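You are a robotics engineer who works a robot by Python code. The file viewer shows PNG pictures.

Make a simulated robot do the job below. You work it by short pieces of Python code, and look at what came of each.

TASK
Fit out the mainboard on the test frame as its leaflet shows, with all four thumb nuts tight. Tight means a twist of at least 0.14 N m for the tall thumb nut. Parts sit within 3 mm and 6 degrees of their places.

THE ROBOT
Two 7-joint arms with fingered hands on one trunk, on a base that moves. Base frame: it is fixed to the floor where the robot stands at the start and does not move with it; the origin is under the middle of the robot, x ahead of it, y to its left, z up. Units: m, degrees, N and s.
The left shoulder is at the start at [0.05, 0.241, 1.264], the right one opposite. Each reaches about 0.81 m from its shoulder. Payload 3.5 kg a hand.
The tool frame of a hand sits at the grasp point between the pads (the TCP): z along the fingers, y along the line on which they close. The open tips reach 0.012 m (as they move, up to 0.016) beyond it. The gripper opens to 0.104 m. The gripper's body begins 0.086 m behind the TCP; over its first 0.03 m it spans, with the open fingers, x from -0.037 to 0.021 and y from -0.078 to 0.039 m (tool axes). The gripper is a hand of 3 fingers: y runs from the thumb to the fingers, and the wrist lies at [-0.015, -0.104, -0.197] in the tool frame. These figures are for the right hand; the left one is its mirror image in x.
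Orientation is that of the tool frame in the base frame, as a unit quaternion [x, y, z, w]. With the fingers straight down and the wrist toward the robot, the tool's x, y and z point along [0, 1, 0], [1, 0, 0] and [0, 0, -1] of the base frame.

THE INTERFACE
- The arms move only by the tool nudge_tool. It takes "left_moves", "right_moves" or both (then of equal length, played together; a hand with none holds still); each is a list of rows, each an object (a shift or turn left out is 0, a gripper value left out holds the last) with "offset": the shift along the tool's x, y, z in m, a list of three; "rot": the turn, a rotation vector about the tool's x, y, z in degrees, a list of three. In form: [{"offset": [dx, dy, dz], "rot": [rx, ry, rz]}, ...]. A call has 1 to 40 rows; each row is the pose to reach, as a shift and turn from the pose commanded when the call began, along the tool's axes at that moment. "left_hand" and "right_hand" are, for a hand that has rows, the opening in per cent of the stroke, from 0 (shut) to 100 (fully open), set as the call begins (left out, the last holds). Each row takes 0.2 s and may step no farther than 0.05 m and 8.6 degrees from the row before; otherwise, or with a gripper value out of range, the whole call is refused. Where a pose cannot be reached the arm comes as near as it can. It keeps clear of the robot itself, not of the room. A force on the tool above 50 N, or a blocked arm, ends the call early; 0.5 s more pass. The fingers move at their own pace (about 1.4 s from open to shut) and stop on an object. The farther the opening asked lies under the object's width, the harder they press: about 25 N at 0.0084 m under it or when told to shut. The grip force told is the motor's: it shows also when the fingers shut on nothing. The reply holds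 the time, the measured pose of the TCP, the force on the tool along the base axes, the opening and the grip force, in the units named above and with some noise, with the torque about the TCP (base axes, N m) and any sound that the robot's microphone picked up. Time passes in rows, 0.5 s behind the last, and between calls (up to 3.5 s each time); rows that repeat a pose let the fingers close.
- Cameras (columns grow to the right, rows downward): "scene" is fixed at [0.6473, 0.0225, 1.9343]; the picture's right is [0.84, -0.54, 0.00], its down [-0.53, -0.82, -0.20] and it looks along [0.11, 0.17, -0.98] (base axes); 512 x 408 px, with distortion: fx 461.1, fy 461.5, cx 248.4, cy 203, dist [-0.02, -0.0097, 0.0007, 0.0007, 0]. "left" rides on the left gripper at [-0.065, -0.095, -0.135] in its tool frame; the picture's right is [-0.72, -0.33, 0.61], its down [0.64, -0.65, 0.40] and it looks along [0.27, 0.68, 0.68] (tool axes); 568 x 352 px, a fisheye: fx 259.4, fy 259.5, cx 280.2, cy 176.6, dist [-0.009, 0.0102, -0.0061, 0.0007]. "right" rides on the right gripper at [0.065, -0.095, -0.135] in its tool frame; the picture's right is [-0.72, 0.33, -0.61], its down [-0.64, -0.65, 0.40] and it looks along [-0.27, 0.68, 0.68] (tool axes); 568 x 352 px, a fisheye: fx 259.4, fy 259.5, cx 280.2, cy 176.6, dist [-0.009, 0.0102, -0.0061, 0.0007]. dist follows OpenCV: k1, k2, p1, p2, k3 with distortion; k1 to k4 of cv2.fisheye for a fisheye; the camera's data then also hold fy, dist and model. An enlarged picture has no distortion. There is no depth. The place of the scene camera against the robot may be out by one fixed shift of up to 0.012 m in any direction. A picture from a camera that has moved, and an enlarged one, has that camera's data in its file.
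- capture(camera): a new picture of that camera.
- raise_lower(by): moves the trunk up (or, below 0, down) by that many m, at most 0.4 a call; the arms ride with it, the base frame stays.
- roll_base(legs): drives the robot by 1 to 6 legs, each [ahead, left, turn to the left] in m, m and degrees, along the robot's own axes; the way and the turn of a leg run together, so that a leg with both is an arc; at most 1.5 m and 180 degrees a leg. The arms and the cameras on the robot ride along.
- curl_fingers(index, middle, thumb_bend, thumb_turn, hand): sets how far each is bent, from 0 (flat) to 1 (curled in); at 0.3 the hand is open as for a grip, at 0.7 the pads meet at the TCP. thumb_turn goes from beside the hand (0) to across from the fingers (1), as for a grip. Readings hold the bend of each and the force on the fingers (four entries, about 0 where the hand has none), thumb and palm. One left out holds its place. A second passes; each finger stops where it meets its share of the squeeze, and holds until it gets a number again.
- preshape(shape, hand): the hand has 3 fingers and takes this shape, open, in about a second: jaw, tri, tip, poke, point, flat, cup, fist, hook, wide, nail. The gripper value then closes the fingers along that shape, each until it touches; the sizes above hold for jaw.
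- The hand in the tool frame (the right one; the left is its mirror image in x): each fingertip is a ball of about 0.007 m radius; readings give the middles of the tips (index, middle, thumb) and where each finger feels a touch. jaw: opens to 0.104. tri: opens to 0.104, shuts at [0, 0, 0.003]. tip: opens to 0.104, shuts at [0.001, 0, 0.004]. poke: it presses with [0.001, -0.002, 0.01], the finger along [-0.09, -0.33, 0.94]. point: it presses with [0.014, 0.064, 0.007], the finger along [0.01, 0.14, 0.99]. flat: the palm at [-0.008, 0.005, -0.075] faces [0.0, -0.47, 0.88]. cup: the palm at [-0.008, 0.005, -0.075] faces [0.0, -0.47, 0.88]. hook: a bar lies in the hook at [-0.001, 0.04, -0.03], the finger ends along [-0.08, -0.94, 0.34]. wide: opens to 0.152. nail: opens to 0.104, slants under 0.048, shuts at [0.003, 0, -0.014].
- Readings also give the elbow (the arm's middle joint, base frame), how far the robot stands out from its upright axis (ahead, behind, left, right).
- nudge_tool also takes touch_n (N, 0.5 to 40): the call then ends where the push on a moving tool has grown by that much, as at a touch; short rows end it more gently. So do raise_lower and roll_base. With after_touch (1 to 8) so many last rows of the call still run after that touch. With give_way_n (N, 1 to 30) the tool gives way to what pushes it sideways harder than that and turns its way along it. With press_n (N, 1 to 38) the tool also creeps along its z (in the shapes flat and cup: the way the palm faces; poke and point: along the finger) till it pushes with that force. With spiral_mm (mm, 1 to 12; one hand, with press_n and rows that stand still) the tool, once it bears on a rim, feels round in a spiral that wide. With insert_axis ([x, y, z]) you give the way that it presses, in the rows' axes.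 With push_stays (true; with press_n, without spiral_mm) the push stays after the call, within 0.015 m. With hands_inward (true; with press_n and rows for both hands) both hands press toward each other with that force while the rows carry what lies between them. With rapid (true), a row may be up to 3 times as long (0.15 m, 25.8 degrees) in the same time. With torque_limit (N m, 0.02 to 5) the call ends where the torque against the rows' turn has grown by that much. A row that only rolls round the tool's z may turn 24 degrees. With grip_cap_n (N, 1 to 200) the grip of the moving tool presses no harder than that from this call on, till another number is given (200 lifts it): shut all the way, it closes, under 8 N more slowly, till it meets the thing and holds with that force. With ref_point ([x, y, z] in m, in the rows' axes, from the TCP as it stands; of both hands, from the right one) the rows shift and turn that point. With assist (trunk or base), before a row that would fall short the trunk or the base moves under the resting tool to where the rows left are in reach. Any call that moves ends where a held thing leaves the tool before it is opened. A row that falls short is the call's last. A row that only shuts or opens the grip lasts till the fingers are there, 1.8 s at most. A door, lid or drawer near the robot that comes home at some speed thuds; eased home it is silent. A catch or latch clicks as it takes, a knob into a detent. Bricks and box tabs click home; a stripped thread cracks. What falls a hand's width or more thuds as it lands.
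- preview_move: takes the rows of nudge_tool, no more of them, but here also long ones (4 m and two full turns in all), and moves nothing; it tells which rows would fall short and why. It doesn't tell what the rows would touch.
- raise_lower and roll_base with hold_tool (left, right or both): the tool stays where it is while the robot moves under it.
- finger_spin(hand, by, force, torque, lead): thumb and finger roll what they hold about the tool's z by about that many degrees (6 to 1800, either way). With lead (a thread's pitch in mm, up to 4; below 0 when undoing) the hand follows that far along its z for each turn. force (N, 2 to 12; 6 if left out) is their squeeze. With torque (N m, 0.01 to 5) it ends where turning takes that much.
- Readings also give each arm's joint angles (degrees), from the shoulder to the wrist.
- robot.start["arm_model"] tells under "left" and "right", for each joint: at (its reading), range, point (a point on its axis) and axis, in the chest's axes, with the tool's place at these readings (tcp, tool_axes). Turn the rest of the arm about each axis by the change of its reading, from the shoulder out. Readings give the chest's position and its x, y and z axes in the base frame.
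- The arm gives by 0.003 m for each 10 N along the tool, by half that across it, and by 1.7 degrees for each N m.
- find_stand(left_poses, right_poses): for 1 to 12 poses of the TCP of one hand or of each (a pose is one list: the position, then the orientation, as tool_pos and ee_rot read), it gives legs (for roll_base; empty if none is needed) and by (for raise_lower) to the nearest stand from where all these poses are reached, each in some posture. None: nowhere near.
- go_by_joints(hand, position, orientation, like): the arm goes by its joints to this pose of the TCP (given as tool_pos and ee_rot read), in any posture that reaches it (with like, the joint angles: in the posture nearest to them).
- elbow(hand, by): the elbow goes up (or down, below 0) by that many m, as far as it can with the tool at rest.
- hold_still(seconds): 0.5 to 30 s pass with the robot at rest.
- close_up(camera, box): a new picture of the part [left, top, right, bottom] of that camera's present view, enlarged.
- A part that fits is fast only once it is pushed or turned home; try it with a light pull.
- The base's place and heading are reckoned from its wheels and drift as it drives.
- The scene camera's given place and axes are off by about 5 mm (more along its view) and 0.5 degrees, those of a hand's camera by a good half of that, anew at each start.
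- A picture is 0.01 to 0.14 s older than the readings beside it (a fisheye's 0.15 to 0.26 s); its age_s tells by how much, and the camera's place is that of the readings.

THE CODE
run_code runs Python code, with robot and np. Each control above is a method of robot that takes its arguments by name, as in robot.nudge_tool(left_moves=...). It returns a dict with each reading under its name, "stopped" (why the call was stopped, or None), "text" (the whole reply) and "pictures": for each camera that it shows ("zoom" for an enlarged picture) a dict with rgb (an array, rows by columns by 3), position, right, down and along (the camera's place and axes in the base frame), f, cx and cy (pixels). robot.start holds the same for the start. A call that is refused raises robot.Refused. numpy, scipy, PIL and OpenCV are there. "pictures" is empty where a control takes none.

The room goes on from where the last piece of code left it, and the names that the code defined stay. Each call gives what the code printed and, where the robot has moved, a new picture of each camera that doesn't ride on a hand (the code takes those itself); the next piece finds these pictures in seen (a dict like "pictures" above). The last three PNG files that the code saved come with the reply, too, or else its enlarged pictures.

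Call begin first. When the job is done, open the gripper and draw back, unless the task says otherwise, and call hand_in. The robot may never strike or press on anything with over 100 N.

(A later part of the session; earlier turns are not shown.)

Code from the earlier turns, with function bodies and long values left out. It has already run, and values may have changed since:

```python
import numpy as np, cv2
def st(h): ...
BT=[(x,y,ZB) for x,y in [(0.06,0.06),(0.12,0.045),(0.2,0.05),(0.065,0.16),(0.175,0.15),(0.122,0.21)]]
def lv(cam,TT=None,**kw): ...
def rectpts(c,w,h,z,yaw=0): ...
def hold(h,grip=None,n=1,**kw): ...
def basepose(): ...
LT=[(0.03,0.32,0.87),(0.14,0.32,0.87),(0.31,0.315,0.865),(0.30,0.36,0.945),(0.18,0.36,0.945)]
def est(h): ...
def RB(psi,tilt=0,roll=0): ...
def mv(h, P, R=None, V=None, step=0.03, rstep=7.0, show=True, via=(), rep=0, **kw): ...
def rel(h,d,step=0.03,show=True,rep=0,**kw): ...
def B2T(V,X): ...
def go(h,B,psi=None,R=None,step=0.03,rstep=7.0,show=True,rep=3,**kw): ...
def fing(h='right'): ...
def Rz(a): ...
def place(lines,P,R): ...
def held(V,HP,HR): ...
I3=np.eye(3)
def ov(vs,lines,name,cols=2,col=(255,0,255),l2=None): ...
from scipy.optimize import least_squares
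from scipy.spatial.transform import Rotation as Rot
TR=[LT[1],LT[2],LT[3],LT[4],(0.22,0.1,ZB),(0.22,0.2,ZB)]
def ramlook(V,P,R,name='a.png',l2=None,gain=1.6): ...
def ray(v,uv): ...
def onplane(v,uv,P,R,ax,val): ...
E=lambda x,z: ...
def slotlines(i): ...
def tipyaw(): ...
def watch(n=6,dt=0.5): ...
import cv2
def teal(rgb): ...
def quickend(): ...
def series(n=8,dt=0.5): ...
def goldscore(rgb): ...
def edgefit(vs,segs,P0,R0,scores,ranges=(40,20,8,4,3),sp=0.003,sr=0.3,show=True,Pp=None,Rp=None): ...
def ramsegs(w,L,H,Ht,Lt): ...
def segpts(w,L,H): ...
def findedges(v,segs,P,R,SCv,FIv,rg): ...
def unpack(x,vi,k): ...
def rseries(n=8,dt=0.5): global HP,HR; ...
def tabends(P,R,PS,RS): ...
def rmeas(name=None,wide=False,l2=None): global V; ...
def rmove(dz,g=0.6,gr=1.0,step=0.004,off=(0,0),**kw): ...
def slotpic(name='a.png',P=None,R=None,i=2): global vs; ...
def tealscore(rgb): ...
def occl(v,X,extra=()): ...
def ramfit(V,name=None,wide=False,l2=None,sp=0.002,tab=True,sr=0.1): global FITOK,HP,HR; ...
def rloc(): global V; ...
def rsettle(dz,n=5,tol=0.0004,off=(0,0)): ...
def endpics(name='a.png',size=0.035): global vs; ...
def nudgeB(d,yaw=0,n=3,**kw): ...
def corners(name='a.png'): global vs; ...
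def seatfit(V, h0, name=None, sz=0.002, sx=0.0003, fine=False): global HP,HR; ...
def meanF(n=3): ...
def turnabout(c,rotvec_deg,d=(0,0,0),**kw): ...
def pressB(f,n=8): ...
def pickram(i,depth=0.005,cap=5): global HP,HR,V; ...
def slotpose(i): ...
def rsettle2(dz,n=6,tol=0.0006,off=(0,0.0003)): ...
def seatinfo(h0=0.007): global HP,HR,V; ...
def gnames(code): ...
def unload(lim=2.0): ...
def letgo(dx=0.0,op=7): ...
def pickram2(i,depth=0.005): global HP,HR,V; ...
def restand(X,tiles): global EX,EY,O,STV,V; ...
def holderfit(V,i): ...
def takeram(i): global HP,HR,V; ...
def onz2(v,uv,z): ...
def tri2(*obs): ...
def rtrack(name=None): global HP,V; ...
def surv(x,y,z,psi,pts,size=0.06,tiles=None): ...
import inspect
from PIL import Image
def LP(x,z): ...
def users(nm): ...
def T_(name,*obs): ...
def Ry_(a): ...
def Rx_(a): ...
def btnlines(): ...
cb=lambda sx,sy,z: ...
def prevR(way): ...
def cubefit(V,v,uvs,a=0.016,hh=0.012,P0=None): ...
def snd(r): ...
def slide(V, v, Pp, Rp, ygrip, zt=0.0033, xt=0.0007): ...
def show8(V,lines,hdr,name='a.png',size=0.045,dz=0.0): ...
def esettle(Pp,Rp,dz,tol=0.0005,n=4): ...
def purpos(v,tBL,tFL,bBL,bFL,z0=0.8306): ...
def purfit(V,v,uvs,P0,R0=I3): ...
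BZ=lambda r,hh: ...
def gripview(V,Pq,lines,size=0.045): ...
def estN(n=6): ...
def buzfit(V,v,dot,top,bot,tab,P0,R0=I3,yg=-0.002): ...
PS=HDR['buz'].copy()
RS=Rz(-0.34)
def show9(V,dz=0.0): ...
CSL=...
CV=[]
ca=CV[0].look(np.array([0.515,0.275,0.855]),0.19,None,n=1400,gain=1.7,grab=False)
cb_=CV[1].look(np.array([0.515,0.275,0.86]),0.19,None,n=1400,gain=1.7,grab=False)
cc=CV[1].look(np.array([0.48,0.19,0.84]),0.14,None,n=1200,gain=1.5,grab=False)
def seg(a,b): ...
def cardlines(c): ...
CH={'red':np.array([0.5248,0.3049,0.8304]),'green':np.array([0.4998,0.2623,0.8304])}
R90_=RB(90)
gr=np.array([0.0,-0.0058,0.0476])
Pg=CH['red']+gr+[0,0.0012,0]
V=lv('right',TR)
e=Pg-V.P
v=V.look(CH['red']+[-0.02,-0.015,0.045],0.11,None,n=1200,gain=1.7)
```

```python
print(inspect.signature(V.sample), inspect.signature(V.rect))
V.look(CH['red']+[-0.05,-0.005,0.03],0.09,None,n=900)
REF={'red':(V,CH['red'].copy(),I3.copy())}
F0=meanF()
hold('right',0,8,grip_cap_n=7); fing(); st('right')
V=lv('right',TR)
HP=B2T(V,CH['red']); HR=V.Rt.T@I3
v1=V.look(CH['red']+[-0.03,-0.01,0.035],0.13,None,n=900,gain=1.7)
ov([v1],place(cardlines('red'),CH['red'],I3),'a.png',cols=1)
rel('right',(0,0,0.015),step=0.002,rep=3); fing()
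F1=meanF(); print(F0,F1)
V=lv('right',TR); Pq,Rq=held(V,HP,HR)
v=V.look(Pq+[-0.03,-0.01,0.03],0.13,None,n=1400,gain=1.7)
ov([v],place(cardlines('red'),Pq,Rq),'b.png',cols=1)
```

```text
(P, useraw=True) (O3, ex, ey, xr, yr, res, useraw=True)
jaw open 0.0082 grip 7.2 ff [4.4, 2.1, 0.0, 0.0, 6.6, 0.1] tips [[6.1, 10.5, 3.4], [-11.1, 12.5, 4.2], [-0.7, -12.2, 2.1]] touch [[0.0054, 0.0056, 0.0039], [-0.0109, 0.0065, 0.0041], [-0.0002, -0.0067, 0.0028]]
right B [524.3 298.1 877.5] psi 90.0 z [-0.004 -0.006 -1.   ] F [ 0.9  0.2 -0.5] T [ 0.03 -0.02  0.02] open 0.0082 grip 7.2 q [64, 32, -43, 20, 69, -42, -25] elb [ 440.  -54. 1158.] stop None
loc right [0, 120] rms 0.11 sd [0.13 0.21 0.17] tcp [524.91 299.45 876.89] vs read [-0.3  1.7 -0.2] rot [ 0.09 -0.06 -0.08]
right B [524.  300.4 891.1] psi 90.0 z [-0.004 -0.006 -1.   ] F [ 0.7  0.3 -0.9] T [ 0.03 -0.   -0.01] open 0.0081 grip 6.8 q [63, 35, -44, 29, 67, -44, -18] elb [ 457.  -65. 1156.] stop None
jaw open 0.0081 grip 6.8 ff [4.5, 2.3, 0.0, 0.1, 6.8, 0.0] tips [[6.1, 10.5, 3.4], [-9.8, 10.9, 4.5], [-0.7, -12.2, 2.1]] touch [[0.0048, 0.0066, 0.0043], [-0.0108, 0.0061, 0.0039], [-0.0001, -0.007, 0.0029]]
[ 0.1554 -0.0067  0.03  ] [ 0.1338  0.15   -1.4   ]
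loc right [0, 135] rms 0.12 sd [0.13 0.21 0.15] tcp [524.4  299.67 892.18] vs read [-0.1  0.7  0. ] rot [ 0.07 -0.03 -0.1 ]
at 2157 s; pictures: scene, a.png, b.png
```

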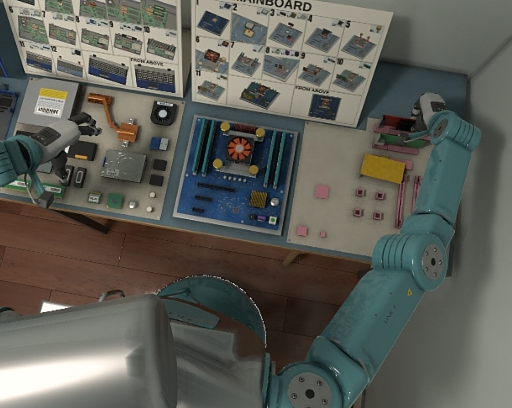

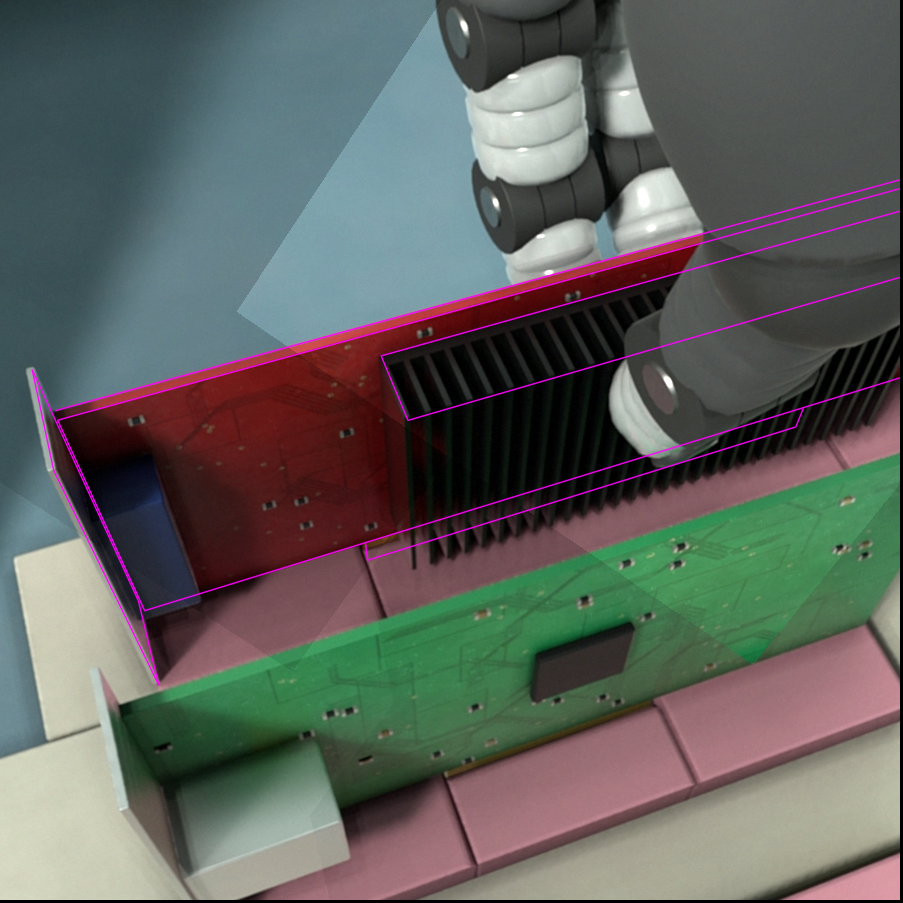

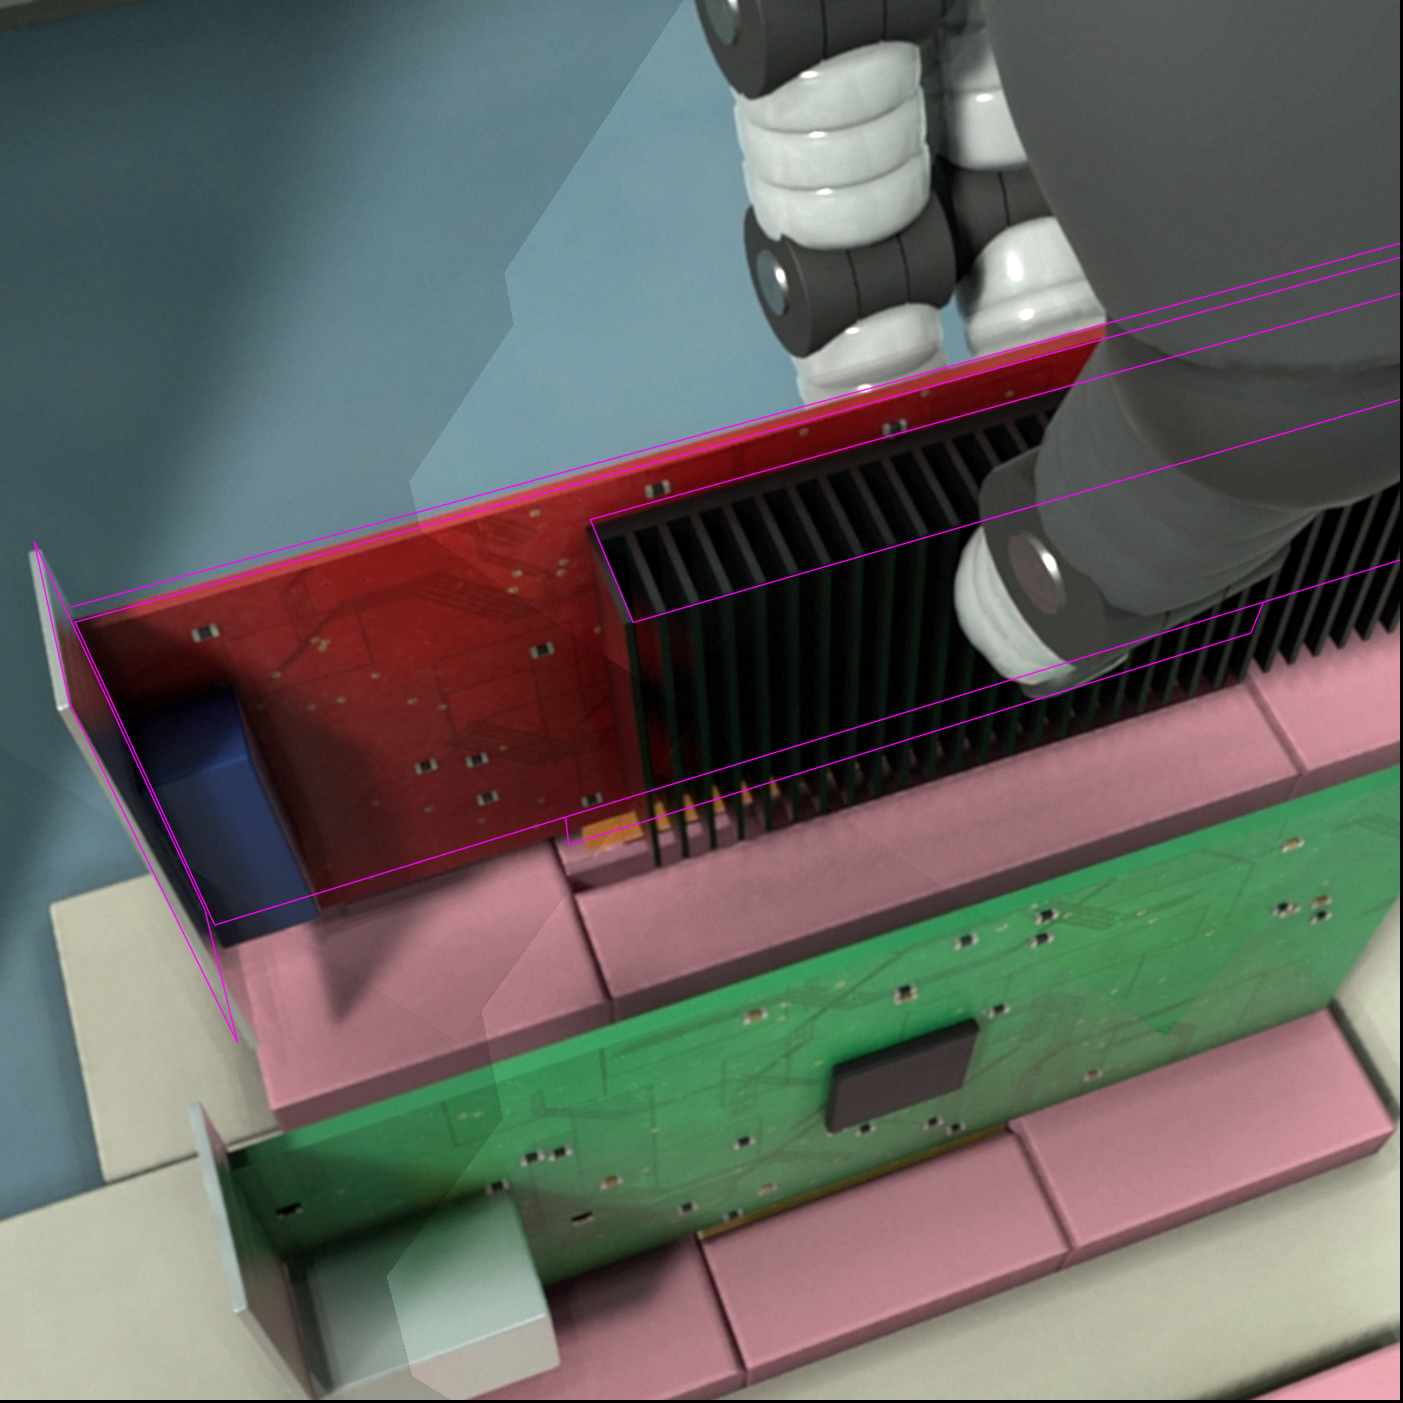

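```python
from scipy.spatial.transform import Rotation as Rot_
def camB(V_): return np.array(V_.look(V_.P,0.01,None,n=8,grab=False)['position'])
def cardrect(V_,Pp,Rp,xr,zr,res=0.0001,y=-0.0008):
    xs=np.arange(xr[0],xr[1],res); zs=np.arange(zr[1],zr[0],-res)
    X_,Z_=np.meshgrid(xs,zs); G_=np.stack([X_,np.full_like(X_,y),Z_],-1)
    W_=G_@Rp.T+Pp
    out=V_.sample(W_)
    if isinstance(out,tuple): out=out[0]
    return np.asarray(out,np.float32).reshape(X_.shape+(3,))
def hpf(im):
    g=np.log(im.sum(-1)+30.0).astype(np.float32)
    return cv2.GaussianBlur(g,(0,0),1.5)-cv2.GaussianBlur(g,(0,0),12)
XRC={'red':(-0.086,0.02),'green':(-0.06,0.06),'yellow':(-0.054,0.058)}; ZRC=(-0.012,0.064)
Vr,Pr_,Rr_=REF['red']
imr=cardrect(Vr,Pr_,Rr_,XRC['red'],ZRC); print(imr.shape,imr.dtype,imr.max())
imn=cardrect(V,Pq,Rq,XRC['red'],ZRC)
Image.fromarray(np.clip(np.vstack([imr,imn])*1.8,0,255).astype(np.uint8)).save('a.png')
```

```text
(760, 1060, 3) float32 255.0
at 2157 s; pictures: a.png
```

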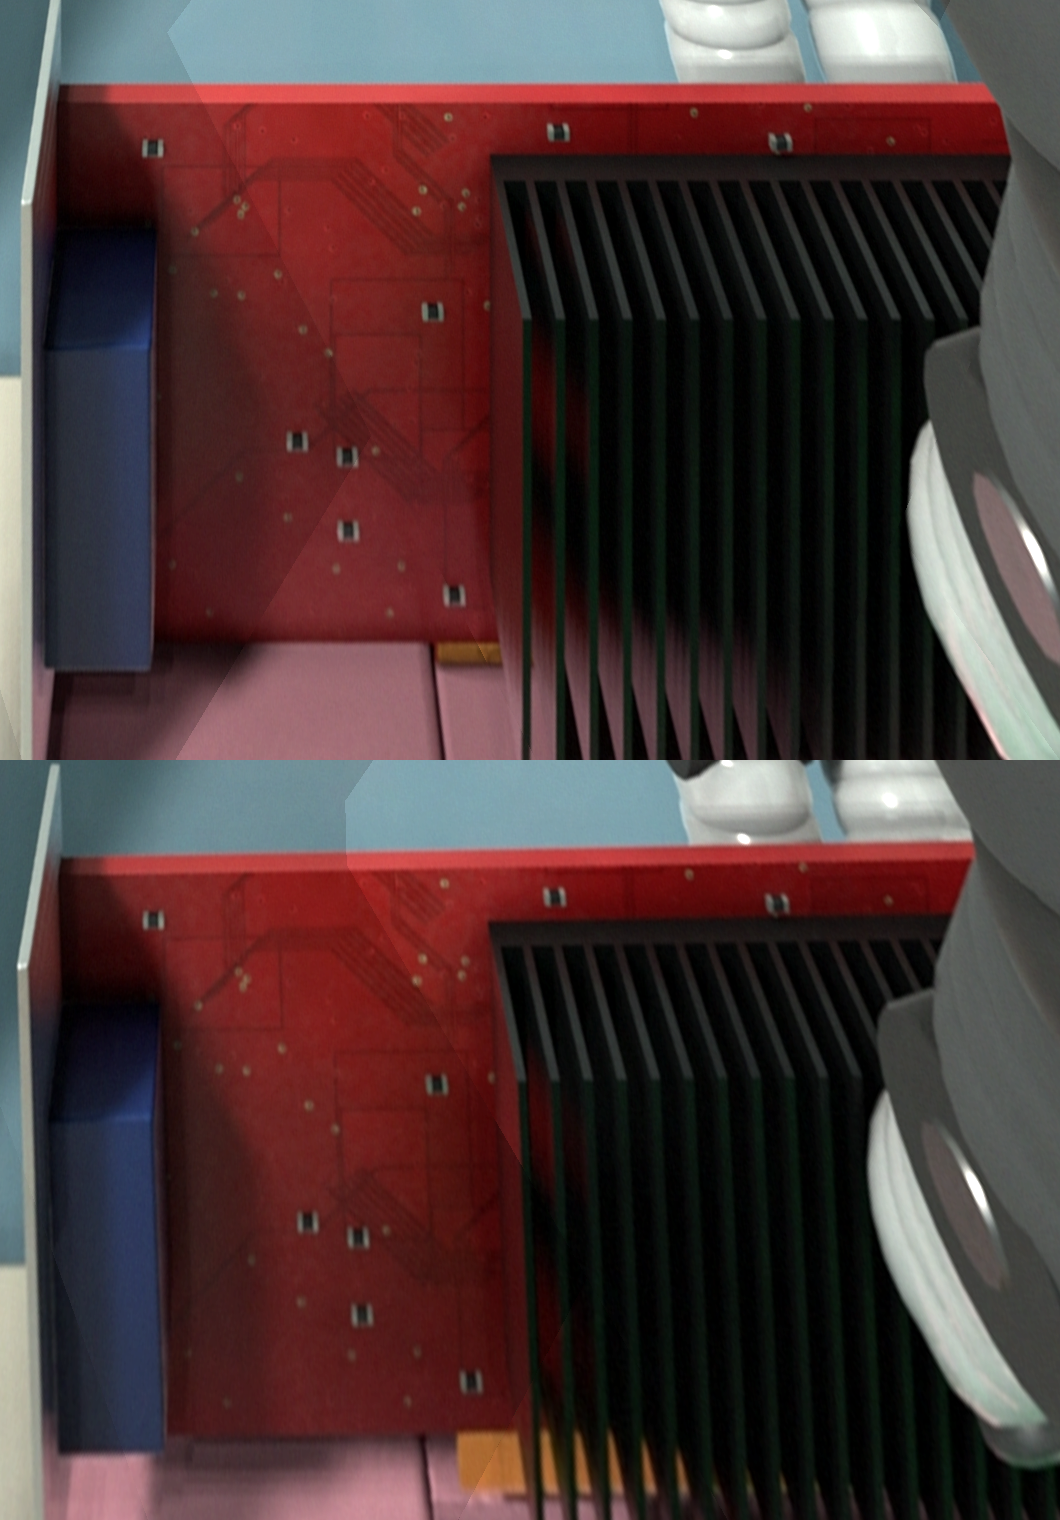

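```python
CFE={}; CREF={}
def setref(c,V_,Pp,Rp,pix=None,mask=None):
    im=cardrect(V_,Pp,Rp,XRC[c],ZRC); CREF[c]=hpf(im)
    if pix is not None: CFE[c]=list(pix)
    return im
def ctrack(c,V_,Pp,Rp,srch=(45,14,6),show=True,hw=19):
    c_=camB(V_); xr=XRC[c]; ref=CREF[c]; P0_,R0_=Pp.copy(),Rp.copy()
    for it,s_ in enumerate(srch):
        im=hpf(cardrect(V_,Pp,Rp,xr,ZRC)); imp=cv2.copyMakeBorder(im,80,80,80,80,cv2.BORDER_CONSTANT,value=0)
        M_=[];D_=[];Q_=[]
        for (u,w) in CFE[c]:
            tp=ref[w-hw:w+hw+1,u-hw:u+hw+1]
            win=imp[w+80-hw-s_:w+80+hw+s_+1,u+80-hw-s_:u+80+hw+s_+1]
            if tp.shape!=(2*hw+1,2*hw+1) or win.shape[0]!=win.shape[1]: continue
            r_=cv2.matchTemplate(win,tp,cv2.TM_CCOEFF_NORMED); _,mx,_,(a,b)=cv2.minMaxLoc(r_)
            if mx<0.6 or a in (0,2*s_) or b in (0,2*s_): continue
            da=0.5*(r_[b,a-1]-r_[b,a+1])/(r_[b,a-1]-2*r_[b,a]+r_[b,a+1]); db=0.5*(r_[b-1,a]-r_[b+1,a])/(r_[b-1,a]-2*r_[b,a]+r_[b+1,a])
            m_=np.array([xr[0]+u*1e-4,-0.0008,ZRC[1]-w*1e-4]); o_=m_+[(a+da-s_)*1e-4,0,-(b+db-s_)*1e-4]
            d_=Rp@o_+Pp-c_; M_.append(m_); D_.append(d_/np.linalg.norm(d_)); Q_.append(mx)
        if len(M_)<5:
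            print('track failed',len(M_)); return P0_,R0_,False
        M_=np.array(M_);D_=np.array(D_); piv=np.array([0,0,0.045])
        def pose(x_):
            R2_=Rp@Rot_.from_rotvec(x_[3:]).as_matrix(); return Pp+Rp@piv+x_[:3]-R2_@piv,R2_
        def resid(x_):
            P2_,R2_=pose(x_); W_=M_@R2_.T+P2_-c_
            e_=W_-D_*np.sum(W_*D_,1,keepdims=True)
            return np.r_[e_.ravel()/0.00005,x_[:3]/0.002,x_[3:]/0.08]
        so=least_squares(resid,np.zeros(6),loss='cauchy',f_scale=2.0 if it else 6.0,x_scale=[1e-3]*3+[1e-2]*3)
        Pp,Rp=pose(so.x); rr=np.linalg.norm(so.fun[:-6].reshape(-1,3),axis=1)*0.05
    ok=(rr<0.15).sum()>=max(5,0.6*len(rr))
    if show: print('track n',len(rr),'med',np.round(np.median(rr),3),'max',np.round(rr.max(),2),'shift',np.round((Pp-P0_)*1000,2),'rot',np.round(np.degrees(Rot_.from_matrix(Rp@R0_.T).as_rotvec()),2),ok)
    return Pp,Rp,ok
setref('red',Vr,Pr_,Rr_,[(152,148),(558,132),(780,143),(432,312),(297,441),(347,457),(348,531),(454,595),(240,207),(420,200),(464,200),(448,125),(694,125),(278,274),(303,329),(329,352),(336,568),(401,566),(891,135),(195,232),(228,295),(288,517)])
P1,R1,ok=ctrack('red',V,Pq,Rq)
ov([v],place(cardlines('red'),P1,R1),'a.png',cols=1)
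print('grip centre in tool',np.round(B2T(V,P1+R1@[0,-0.0058,0.043])*1000,2))
```

```text
track n 22 med 0.023 max 0.06 shift [ 1.76 -1.24 -0.36] rot [-1.75 -2.14 -0.95] True
grip centre in tool [ 0.02 -0.25  3.73]
at 2157 s; pictures: a.png
```

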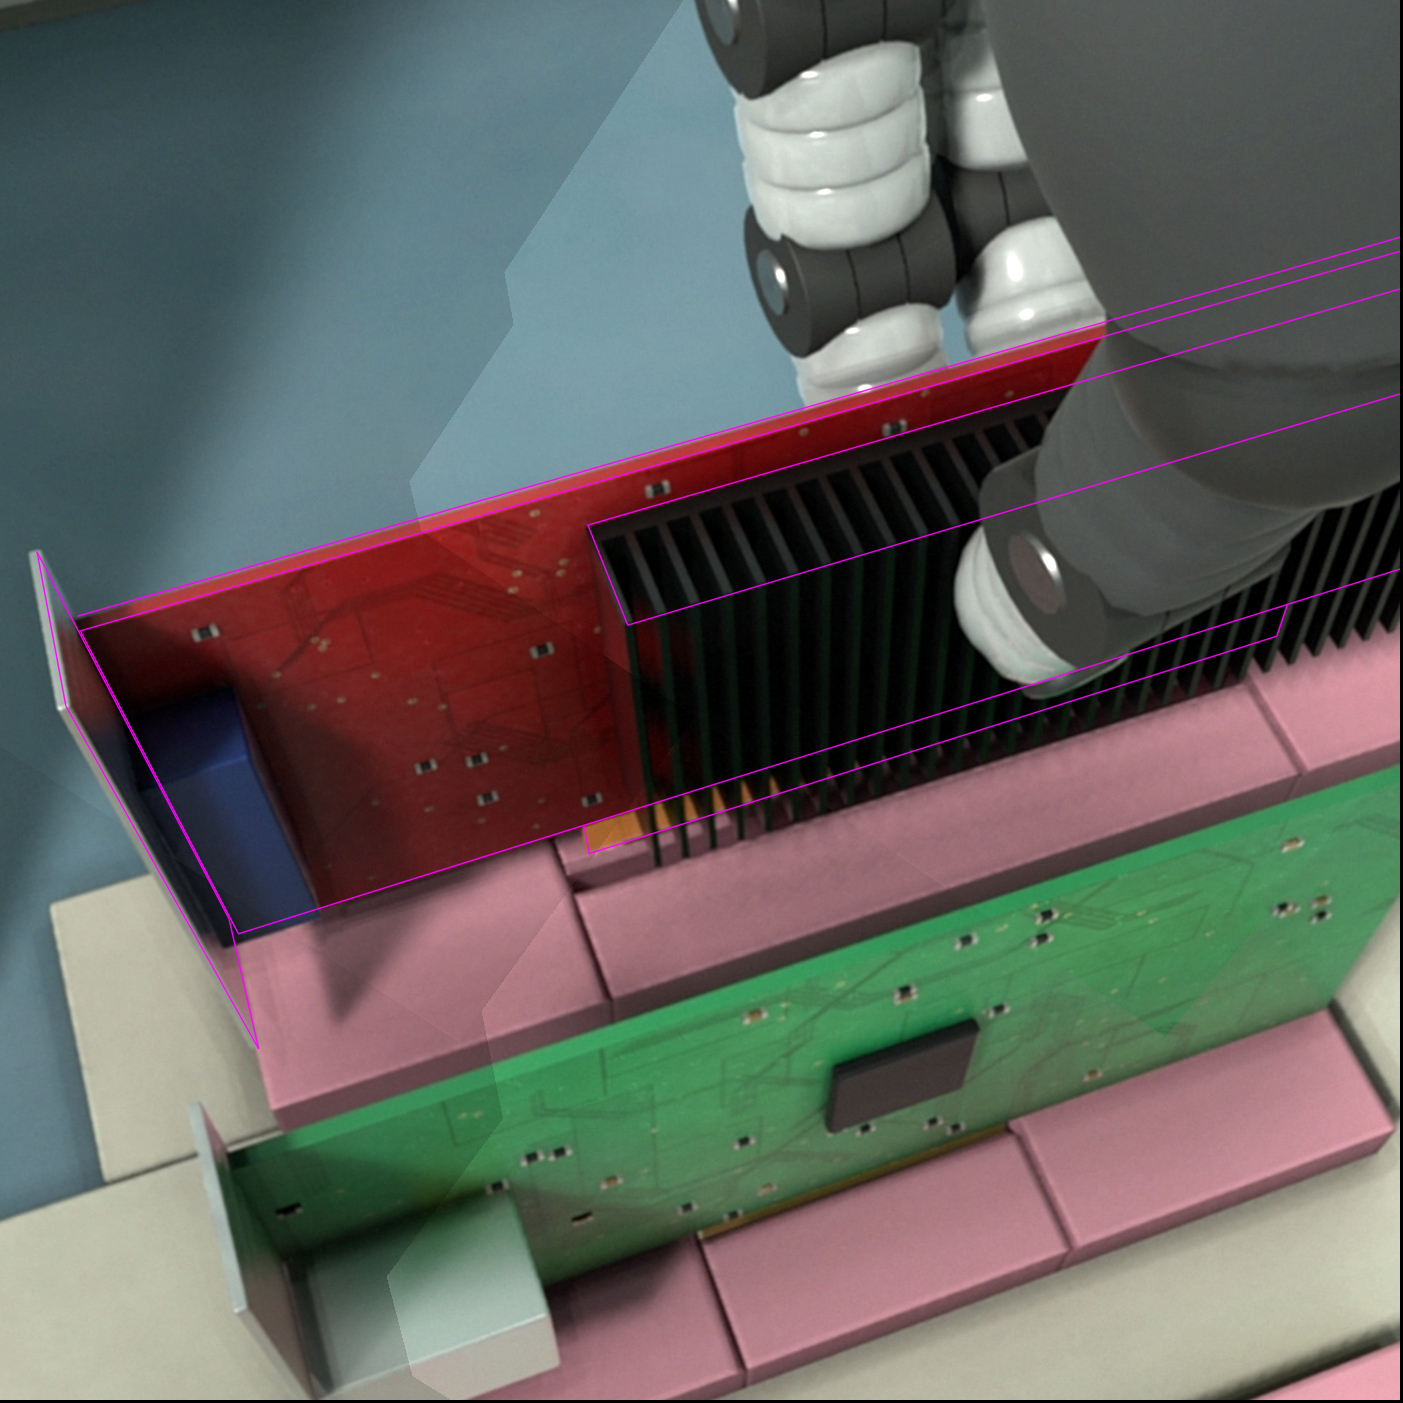

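```python
HP=B2T(V,P1); HR=V.Rt.T@R1
def cupd(c,V_,show=True):
    global HP,HR
    Pq,Rq=held(V_,HP,HR)
    for xx in ((-0.055,-0.005) if c=='red' else (-0.03,0.02)):
        V_.look(Pq+Rq@[xx,0,0.028],0.07,None,n=700)
    P1,R1,ok=ctrack(c,V_,Pq,Rq,show=show)
    if ok: HP=B2T(V_,P1); HR=V_.Rt.T@R1
    return P1,R1,ok
hold('right',0,3,grip_cap_n=10); fing()
V=est('right'); cupd('red',V)
rel('right',(0,0,0.085),step=0.008,rep=1)
V=est('right'); P1,R1,ok=cupd('red',V); print('card bottom corners z',[(P1+R1@np.array(p_))[2].round(4) for p_ in [(-0.08,0,0),(0.07,0,0),(-0.042,0,-0.006),(0.042,0,-0.006)]])
go('right',(0.49,0.12,0.98),90,step=0.015,rep=0)
go('right',(0.36,0.08,0.98),90,step=0.015,rep=2)
V=lv('right',BT+LT[:4]); cupd('red',V); fing()
r=robot.capture(camera='left'); Image.fromarray(r['pictures']['left']['rgb']).save('a.png')
```

```text
jaw open 0.0088 grip 9.7 ff [5.9, 3.3, 0.0, 0.1, 9.1, 0.0] tips [[5.9, 10.5, 4.1], [-10.0, 10.7, 3.9], [-0.7, -12.2, 2.1]] touch [[0.0059, 0.0057, 0.004], [-0.0106, 0.0058, 0.0042], [0.0004, -0.0064, 0.0024]]
track n 22 med 0.019 max 0.06 shift [-1.55  1.01  0.32] rot [1.73 1.73 3.66] True
right B [524.7 298.2 978.9] psi 89.8 z [-0.005 -0.008 -1.   ] F [ 0.6  0.3 -0.8] T [ 0.01 -0.    0.04] open 0.0086 grip 9.7 q [67, 44, -48, 47, 65, -55, -5] elb [ 494.  -78. 1182.] stop None
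track n 22 med 0.025 max 0.07 shift [-0.3   0.52 -0.01] rot [ 0.61 -0.   -2.84] True
card bottom corners z [np.float64(0.9318), np.float64(0.9328), np.float64(0.9261), np.float64(0.9266)]
right B [490.2 120.3 979.3] psi 90.3 z [ 0.     0.004 -1.   ] F [-0.6  0.  -1.6] T [0.   0.01 0.01] open 0.0089 grip 10.5 q [36, 82, -45, 109, 59, -47, 34] elb [ 598. -241. 1231.] stop None
right B [361.4  80.  979.9] psi 89.7 z [ 0.001  0.003 -1.   ] F [ 0.8  0.5 -1.7] T [ 0.02  0.01 -0.01] open 0.0089 grip 10.2 q [38, 72, -49, 130, 38, -68, 59] elb [ 580. -216. 1190.] stop None
loc right [222, 389] rms 0.25 sd [0.08 0.08 0.1 ] tcp [362.43  81.52 978.13] vs read [ 0.7  1.3 -1.3] rot [ 0.07 -0.03 -0.08]
track n 22 med 0.025 max 0.06 shift [ 0.06 -0.55  0.12] rot [-0.88  0.07 -0.47] True
jaw open 0.0089 grip 10.2 ff [6.3, 3.6, 0.1, 0.0, 9.9, 0.0] tips [[5.9, 10.5, 4.1], [-11.0, 11.5, 3.2], [1.1, -11.4, 2.3]] touch [[0.0061, 0.0065, 0.0043], [-0.0103, 0.0067, 0.0042], [0.001, -0.0068, 0.0035]]
at 2166 s; pictures: scene, a.png
```

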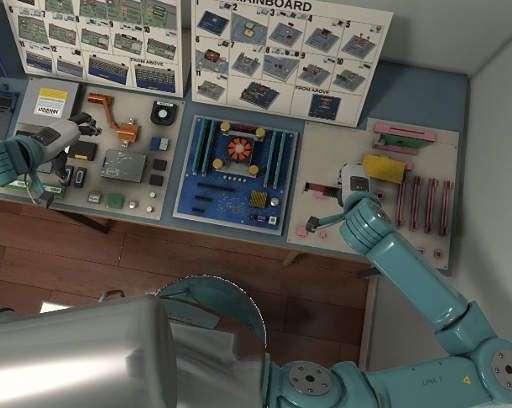

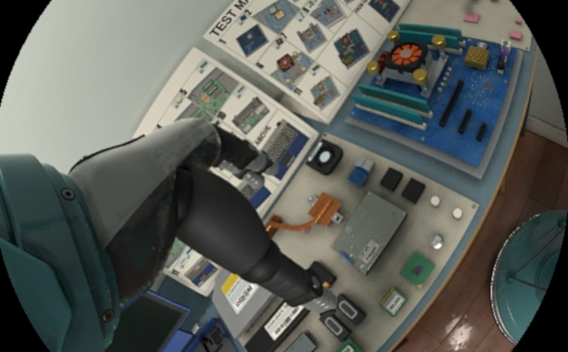

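```python
hold('right',0,2,grip_cap_n=7)
restand(-0.19,BT+LT[:5])
print(basepose())
V=lv('right',BT+LT[:4]); P1,R1,ok=cupd('red',V)
print(np.round(P1*1000,1),np.round(np.degrees(Rot.from_matrix(R1).as_rotvec()),2))
```

```text
base (array([-0.1864, -0.3433]), np.float64(89.94649493798536)) None
loc right [223, 209] rms 0.19 sd [0.12 0.07 0.1 ] tcp [115.21  82.5  978.42] vs read [-1.9  2.7 -0.5] rot [-0.01  0.08  0.07]
frame moved [ 1.8 -2.5] -0.07 resid [[-0.0, 0.0, -0.5]]
loc right [218, 210] rms 0.20 sd [0.12 0.07 0.11] tcp [115.2   82.56 978.54] vs read [-0.   0.1 -0.3] rot [-0.04  0.07 -0.01]
right B [115.5  81.9 978.1] psi 89.5 z [ 0.  0. -1.] F [-0.4 -0.4 -1.2] T [-0.01 -0.01 -0.03] open 0.009 grip 7.4 q [38, 72, -49, 130, 38, -68, 59] elb [ 333. -215. 1192.] stop None
(array([-0.1883, -0.341 ]), np.float64(90.02054365572117))
loc right [218, 164] rms 0.21 sd [0.13 0.08 0.11] tcp [115.22  82.56 978.55] vs read [ 0.   0.1 -0.3] rot [-0.04  0.08 -0.01]
track n 22 med 0.028 max 0.06 shift [ 0.88 -0.86 -0.38] rot [-1.18 -0.47 -0.03] True
[116.3  87.2 931.8] [-1.02 -1.22 -0.95]
at 2169 s; pictures: scene, 6039_zoom.png, 6040_zoom.png, 6041_zoom.png
```

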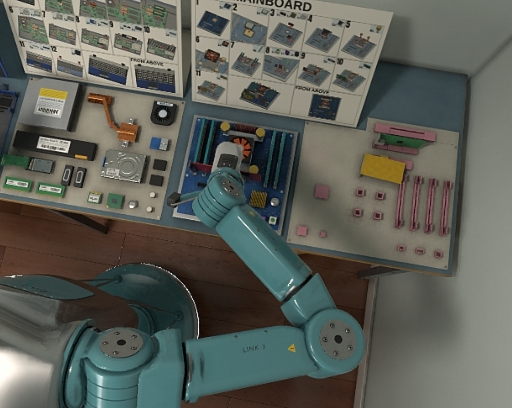

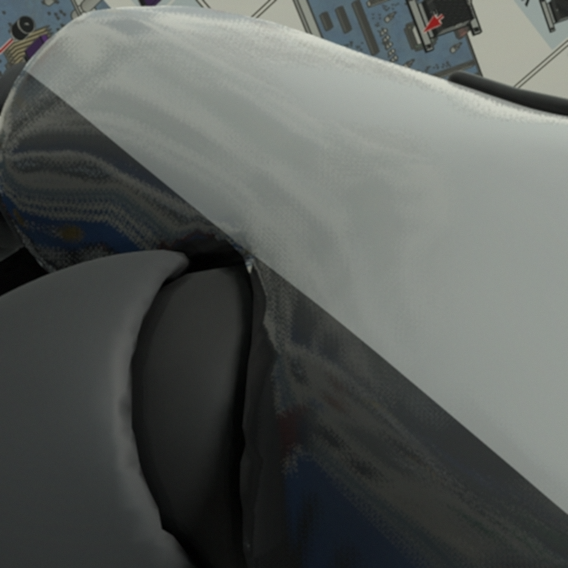

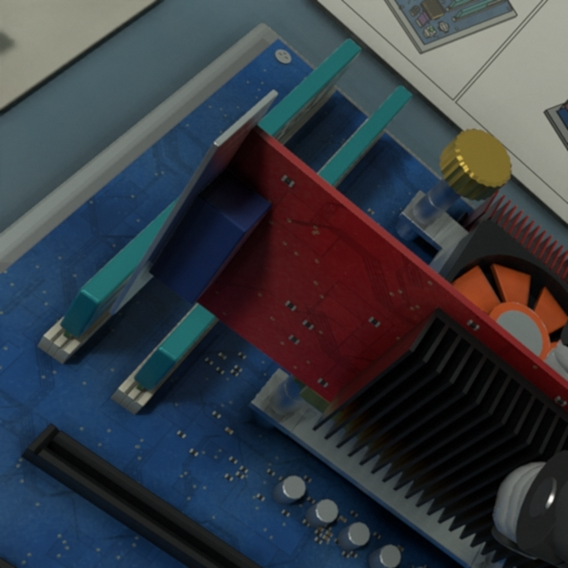

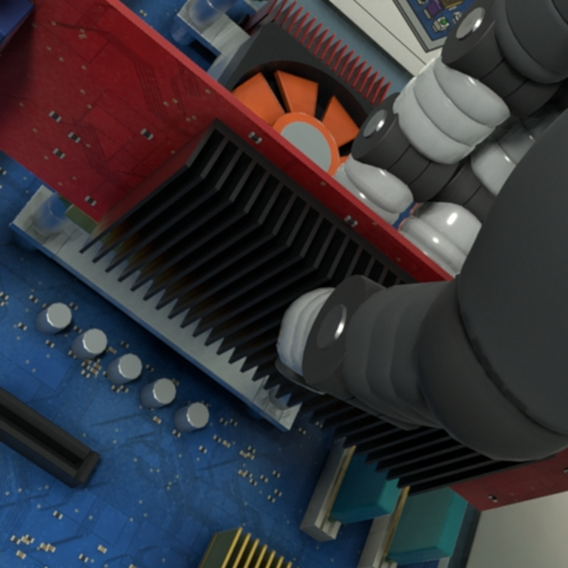

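```python
BA=BT+LT[:2]
def cinfo(c,P1,R1):
    tb={'red':0.042,'green':0.017,'yellow':0.010}[c]
    a=RS.T@(P1+R1@[-tb,0,-0.006]-PS); b=RS.T@(P1+R1@[tb,0,-0.006]-PS)
    print('  tabL',np.round(a*1000,2),'tabR',np.round(b*1000,2),'rot',np.round(np.degrees(Rot.from_matrix(R1@RS.T).as_rotvec()),2))
    return a,b
def cmeas(c,show=False):
    V_=lv('right',BA,**({} if show else {}))
    P1,R1,ok=cupd(c,V_,show=show)
    if not ok: print('  TRACK NOT OK')
    a,b=cinfo(c,P1,R1)
    return V_,P1,R1,ok,a,b
def cstep(V_,P1,R1,dz,off=(0,0),g=0.7,rg=1.0,**kw):
    Pt=PS+[off[0],off[1],dz]
    rv=Rot.from_matrix(RS@R1.T).as_rotvec()*rg; dR=Rot.from_rotvec(rv).as_matrix()
    tipn=P1+R1@[0,0,-0.006]; tipt=Pt+RS@[0,0,-0.006]; d_=tipt-tipn
    if np.linalg.norm(d_[:2])<0.002: d_[:2]*=g
    Pn=tipn+d_+dR@(V_.P-tipn)
    return mv('right',Pn,dR@V_.Rt,V_,step=kw.pop('step',0.006),rep=kw.pop('rep',3),show=False,**kw)
PS=CSL['red'].copy(); RS=Rz(-0.38)
cstep(V,P1,R1,0.075,step=0.01)
for dz in [0.045,0.02,0.011]:
    V,P1,R1,ok,a,b=cmeas('red')
    if not ok: break
    cstep(V,P1,R1,dz,touch_n=3)
V,P1,R1,ok,a,b=cmeas('red',True); fing()
def cshow(c,V_,P1,R1,name='a.png',size=0.13,cx=-0.025):
    v=V_.look(P1+R1@[cx,0,0.012],size,None,n=1400,gain=1.9)
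    ln={'red':0.0907,'green':0.04075,'yellow':0.02675}[c]
    ov([v],place(cardlines(c),P1,R1),name,cols=1,l2=[rectpts(PS[:2],ln,0.0081,PS[2],-0.38)]); return v
cshow('red',V,P1,R1);
```

```text
loc right [213, 124] rms 0.23 sd [0.15 0.09 0.14] tcp [ 81.91  70.69 973.41] vs read [-0.1 -1.4 -0.8] rot [-0.09 -0.01  0.01]
  tabL [-42.61   0.41  70.68] tabR [41.39  0.34 70.46] rot [ 0.02  0.15 -0.05]
loc right [165, 126] rms 0.24 sd [0.12 0.06 0.12] tcp [ 84.58  69.73 939.9 ] vs read [ 0.2 -0.5  0.6] rot [ 0.12 -0.01  0.15]
  tabL [-39.53  -0.54  36.84] tabR [44.47 -0.5  37.28] rot [ 0.06 -0.3   0.03]
loc right [174, 121] rms 0.30 sd [0.11 0.05 0.1 ] tcp [ 80.67  69.65 917.5 ] vs read [-0.2 -0.7 -1.2] rot [0.05 0.01 0.05]
  tabL [-43.91  -0.88  14.95] tabR [40.09 -0.91 14.61] rot [-0.05  0.23 -0.02]
loc right [165, 121] rms 0.28 sd [0.1  0.05 0.1 ] tcp [ 83.18  71.82 907.53] vs read [ 0.3 -0.1 -0.5] rot [-0.03  0.06  0.09]
track n 20 med 0.035 max 0.1 shift [ 0.86  1.36 -0.1 ] rot [ 1.92 -0.98 -0.17] True
  tabL [-39.99   3.12   3.83] tabR [43.99  2.83  5.65] rot [ 1.99 -1.26 -0.17]
jaw open 0.0075 grip 7.2 ff [3.8, 2.6, 0.0, 0.0, 6.4, 0.0] tips [[5.8, 10.8, 4.0], [-11.0, 11.5, 3.2], [0.4, -12.6, 3.2]] touch [[0.0062, 0.0063, 0.0042], [-0.0111, 0.0055, 0.004], [-0.0005, -0.0068, 0.0036]]
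at 2177 s; pictures: scene, a.png
```

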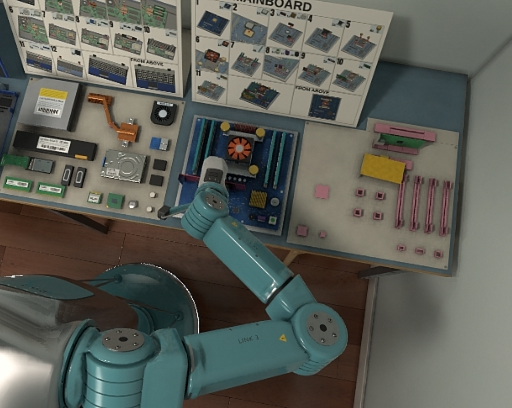

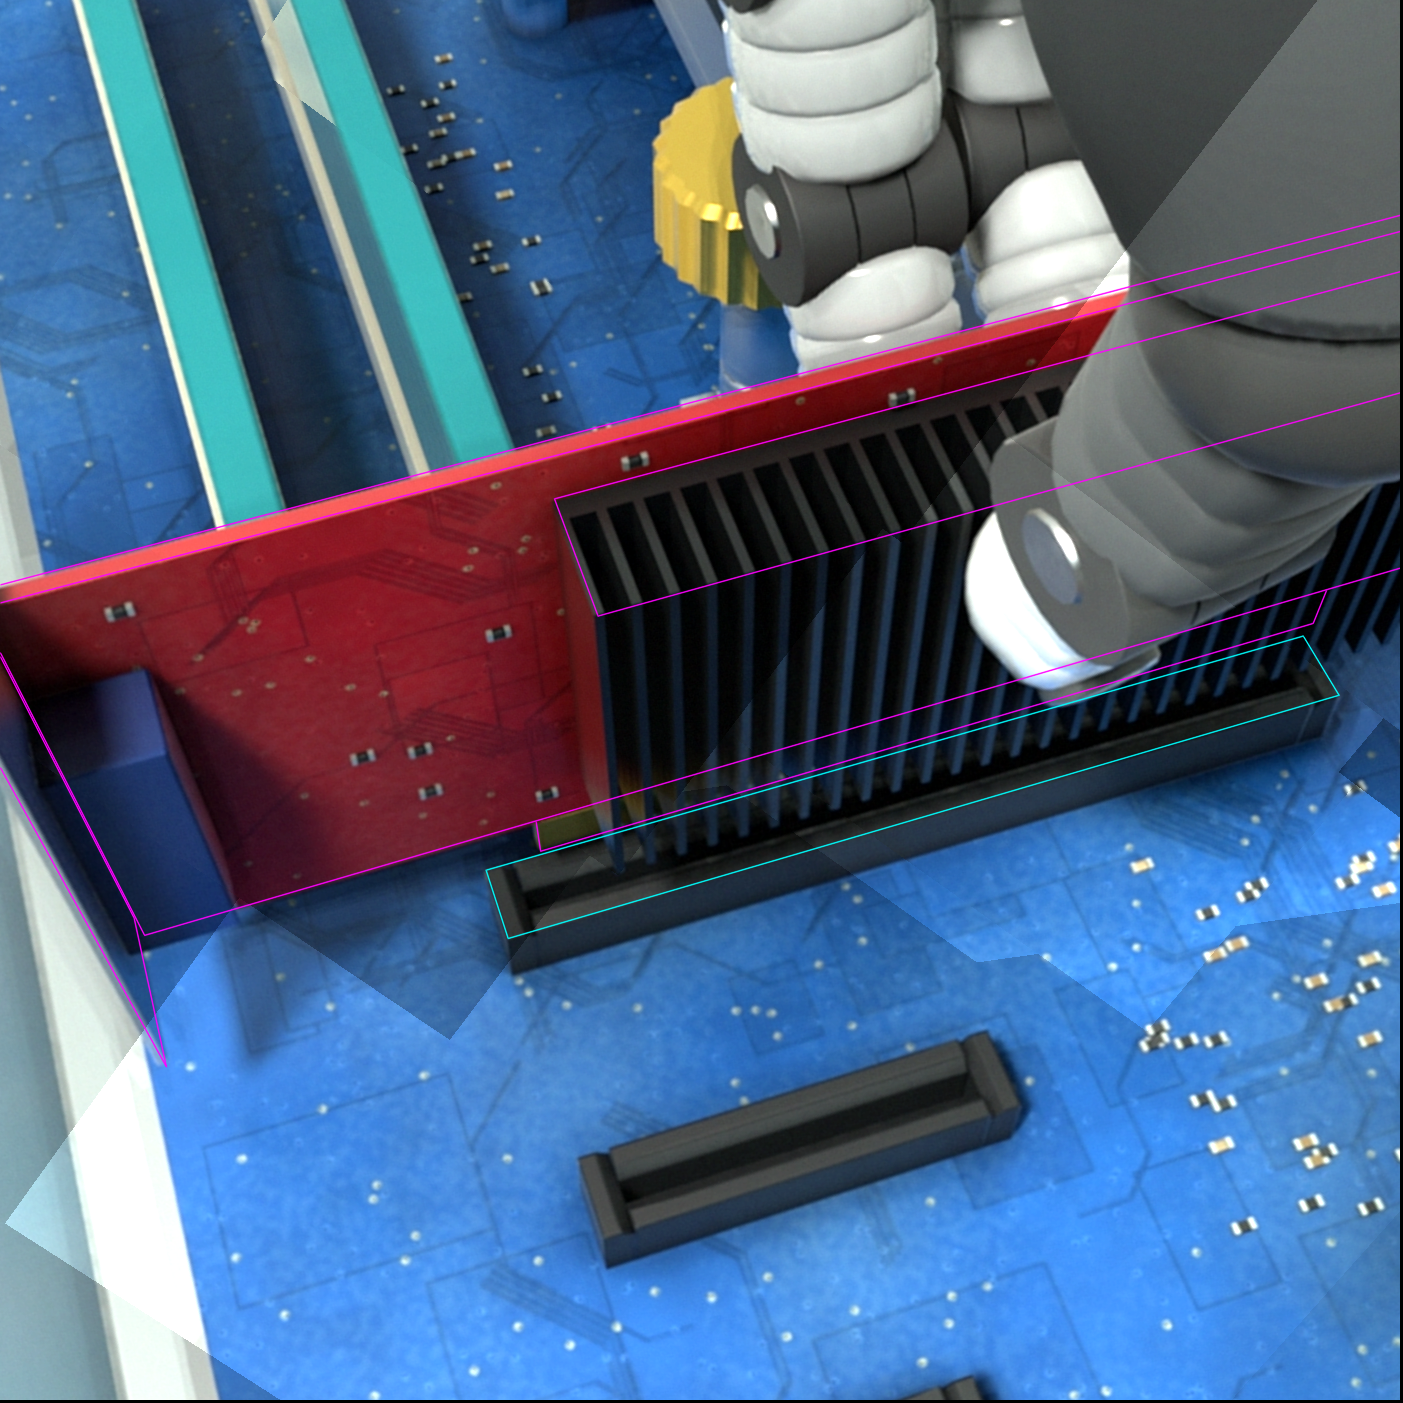

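```python
def cstep(V_,P1,R1,dz,off=(0,0),g=0.6,rg=1.0,**kw):
    Pt=PS+[off[0],off[1],dz]
    rv=Rot.from_matrix(RS@R1.T).as_rotvec()*rg; dR=Rot.from_rotvec(rv).as_matrix()
    tipn=P1+R1@[0,0,-0.006]; tipt=Pt+RS@[0,0,-0.006]; d_=tipt-tipn
    for i in (0,1):
        d_[i]=np.sign(d_[i])*max(abs(d_[i])*g,abs(d_[i])-0.0009)
    Pn=tipn+d_+dR@(V_.P-tipn)
    return mv('right',Pn,dR@V_.Rt,V_,step=kw.pop('step',0.006),rep=kw.pop('rep',3),show=False,**kw)
def cgood(c,a,b,off,tx=0.0005,ty=0.0007,tz=0.0012):
    m=(a+b)/2
    return abs(m[0]-off[0])<tx and abs(a[1]-off[1])<ty and abs(b[1]-off[1])<ty and abs(a[2]-b[2])<tz
def csettle(c,dz,off=(0,0),n=6,**kw):
    global V,P1,R1
    V,P1,R1,ok,a,b=cmeas(c)
    for i in range(n):
        if not ok: return False
        if cgood(c,a,b,off,**kw) and abs((a[2]+b[2])/2-(dz-0.006))<0.0015: return True
        cstep(V,P1,R1,dz,off,rg=0.85)
        V,P1,R1,ok,a,b=cmeas(c)
    return ok and cgood(c,a,b,off,**kw)
print(csettle('red',0.0085,(0.0002,0)))
cshow('red',V,P1,R1);
```

```text
loc right [164, 121] rms 0.28 sd [0.1  0.05 0.1 ] tcp [ 83.18  71.82 907.53] vs read [ 0.3 -0.1 -0.5] rot [-0.03  0.06  0.09]
  tabL [-39.97   3.09   3.85] tabR [44.01  2.78  5.7 ] rot [ 1.98 -1.28 -0.19]
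loc right [172, 121] rms 0.32 sd [0.1  0.05 0.1 ] tcp [ 82.67  71.17 905.18] vs read [ 0.1 -1.4  0.1] rot [0.03 0.07 0.06]
  tabL [-41.58   0.81   2.18] tabR [42.42  0.56  2.3 ] rot [ 0.29 -0.08 -0.17]
loc right [158, 118] rms 0.30 sd [0.1  0.05 0.1 ] tcp [ 83.28  71.07 904.79] vs read [-0.  -0.6 -0.4] rot [0.04 0.05 0.18]
  tabL [-41.1    0.2    1.82] tabR [42.9   0.36  1.76] rot [-0.06  0.04  0.11]
loc right [154, 123] rms 0.32 sd [0.1  0.05 0.1 ] tcp [ 83.31  71.07 905.78] vs read [ 0.6 -0.5 -0.4] rot [0.06 0.03 0.04]
  tabL [-41.     0.17   2.76] tabR [43.    0.34  2.83] rot [-0.03 -0.05  0.11]
loc right [166, 123] rms 0.27 sd [0.1  0.05 0.1 ] tcp [ 83.29  71.03 905.69] vs read [ 0.6 -0.4 -0.4] rot [0.06 0.03 0.04]
  tabL [-40.96   0.17   2.59] tabR [43.04  0.27  2.77] rot [-0.08 -0.13  0.07]
loc right [167, 118] rms 0.30 sd [0.1  0.05 0.1 ] tcp [ 83.26  70.05 905.22] vs read [ 0.6 -0.5 -0.6] rot [0.03 0.05 0.01]
  tabL [-40.91  -0.73   2.1 ] tabR [43.09 -0.7   2.38] rot [ 0.03 -0.19  0.02]
loc right [172, 123] rms 0.31 sd [0.1  0.05 0.1 ] tcp [ 82.57  69.88 905.77] vs read [ 0.9  0.3 -0.1] rot [-0.    0.01 -0.05]
  tabL [-42.18  -1.8    3.07] tabR [41.81 -0.75  2.2 ] rot [-0.66  0.59  0.72]
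False
at 2182 s; pictures: scene, a.png
```

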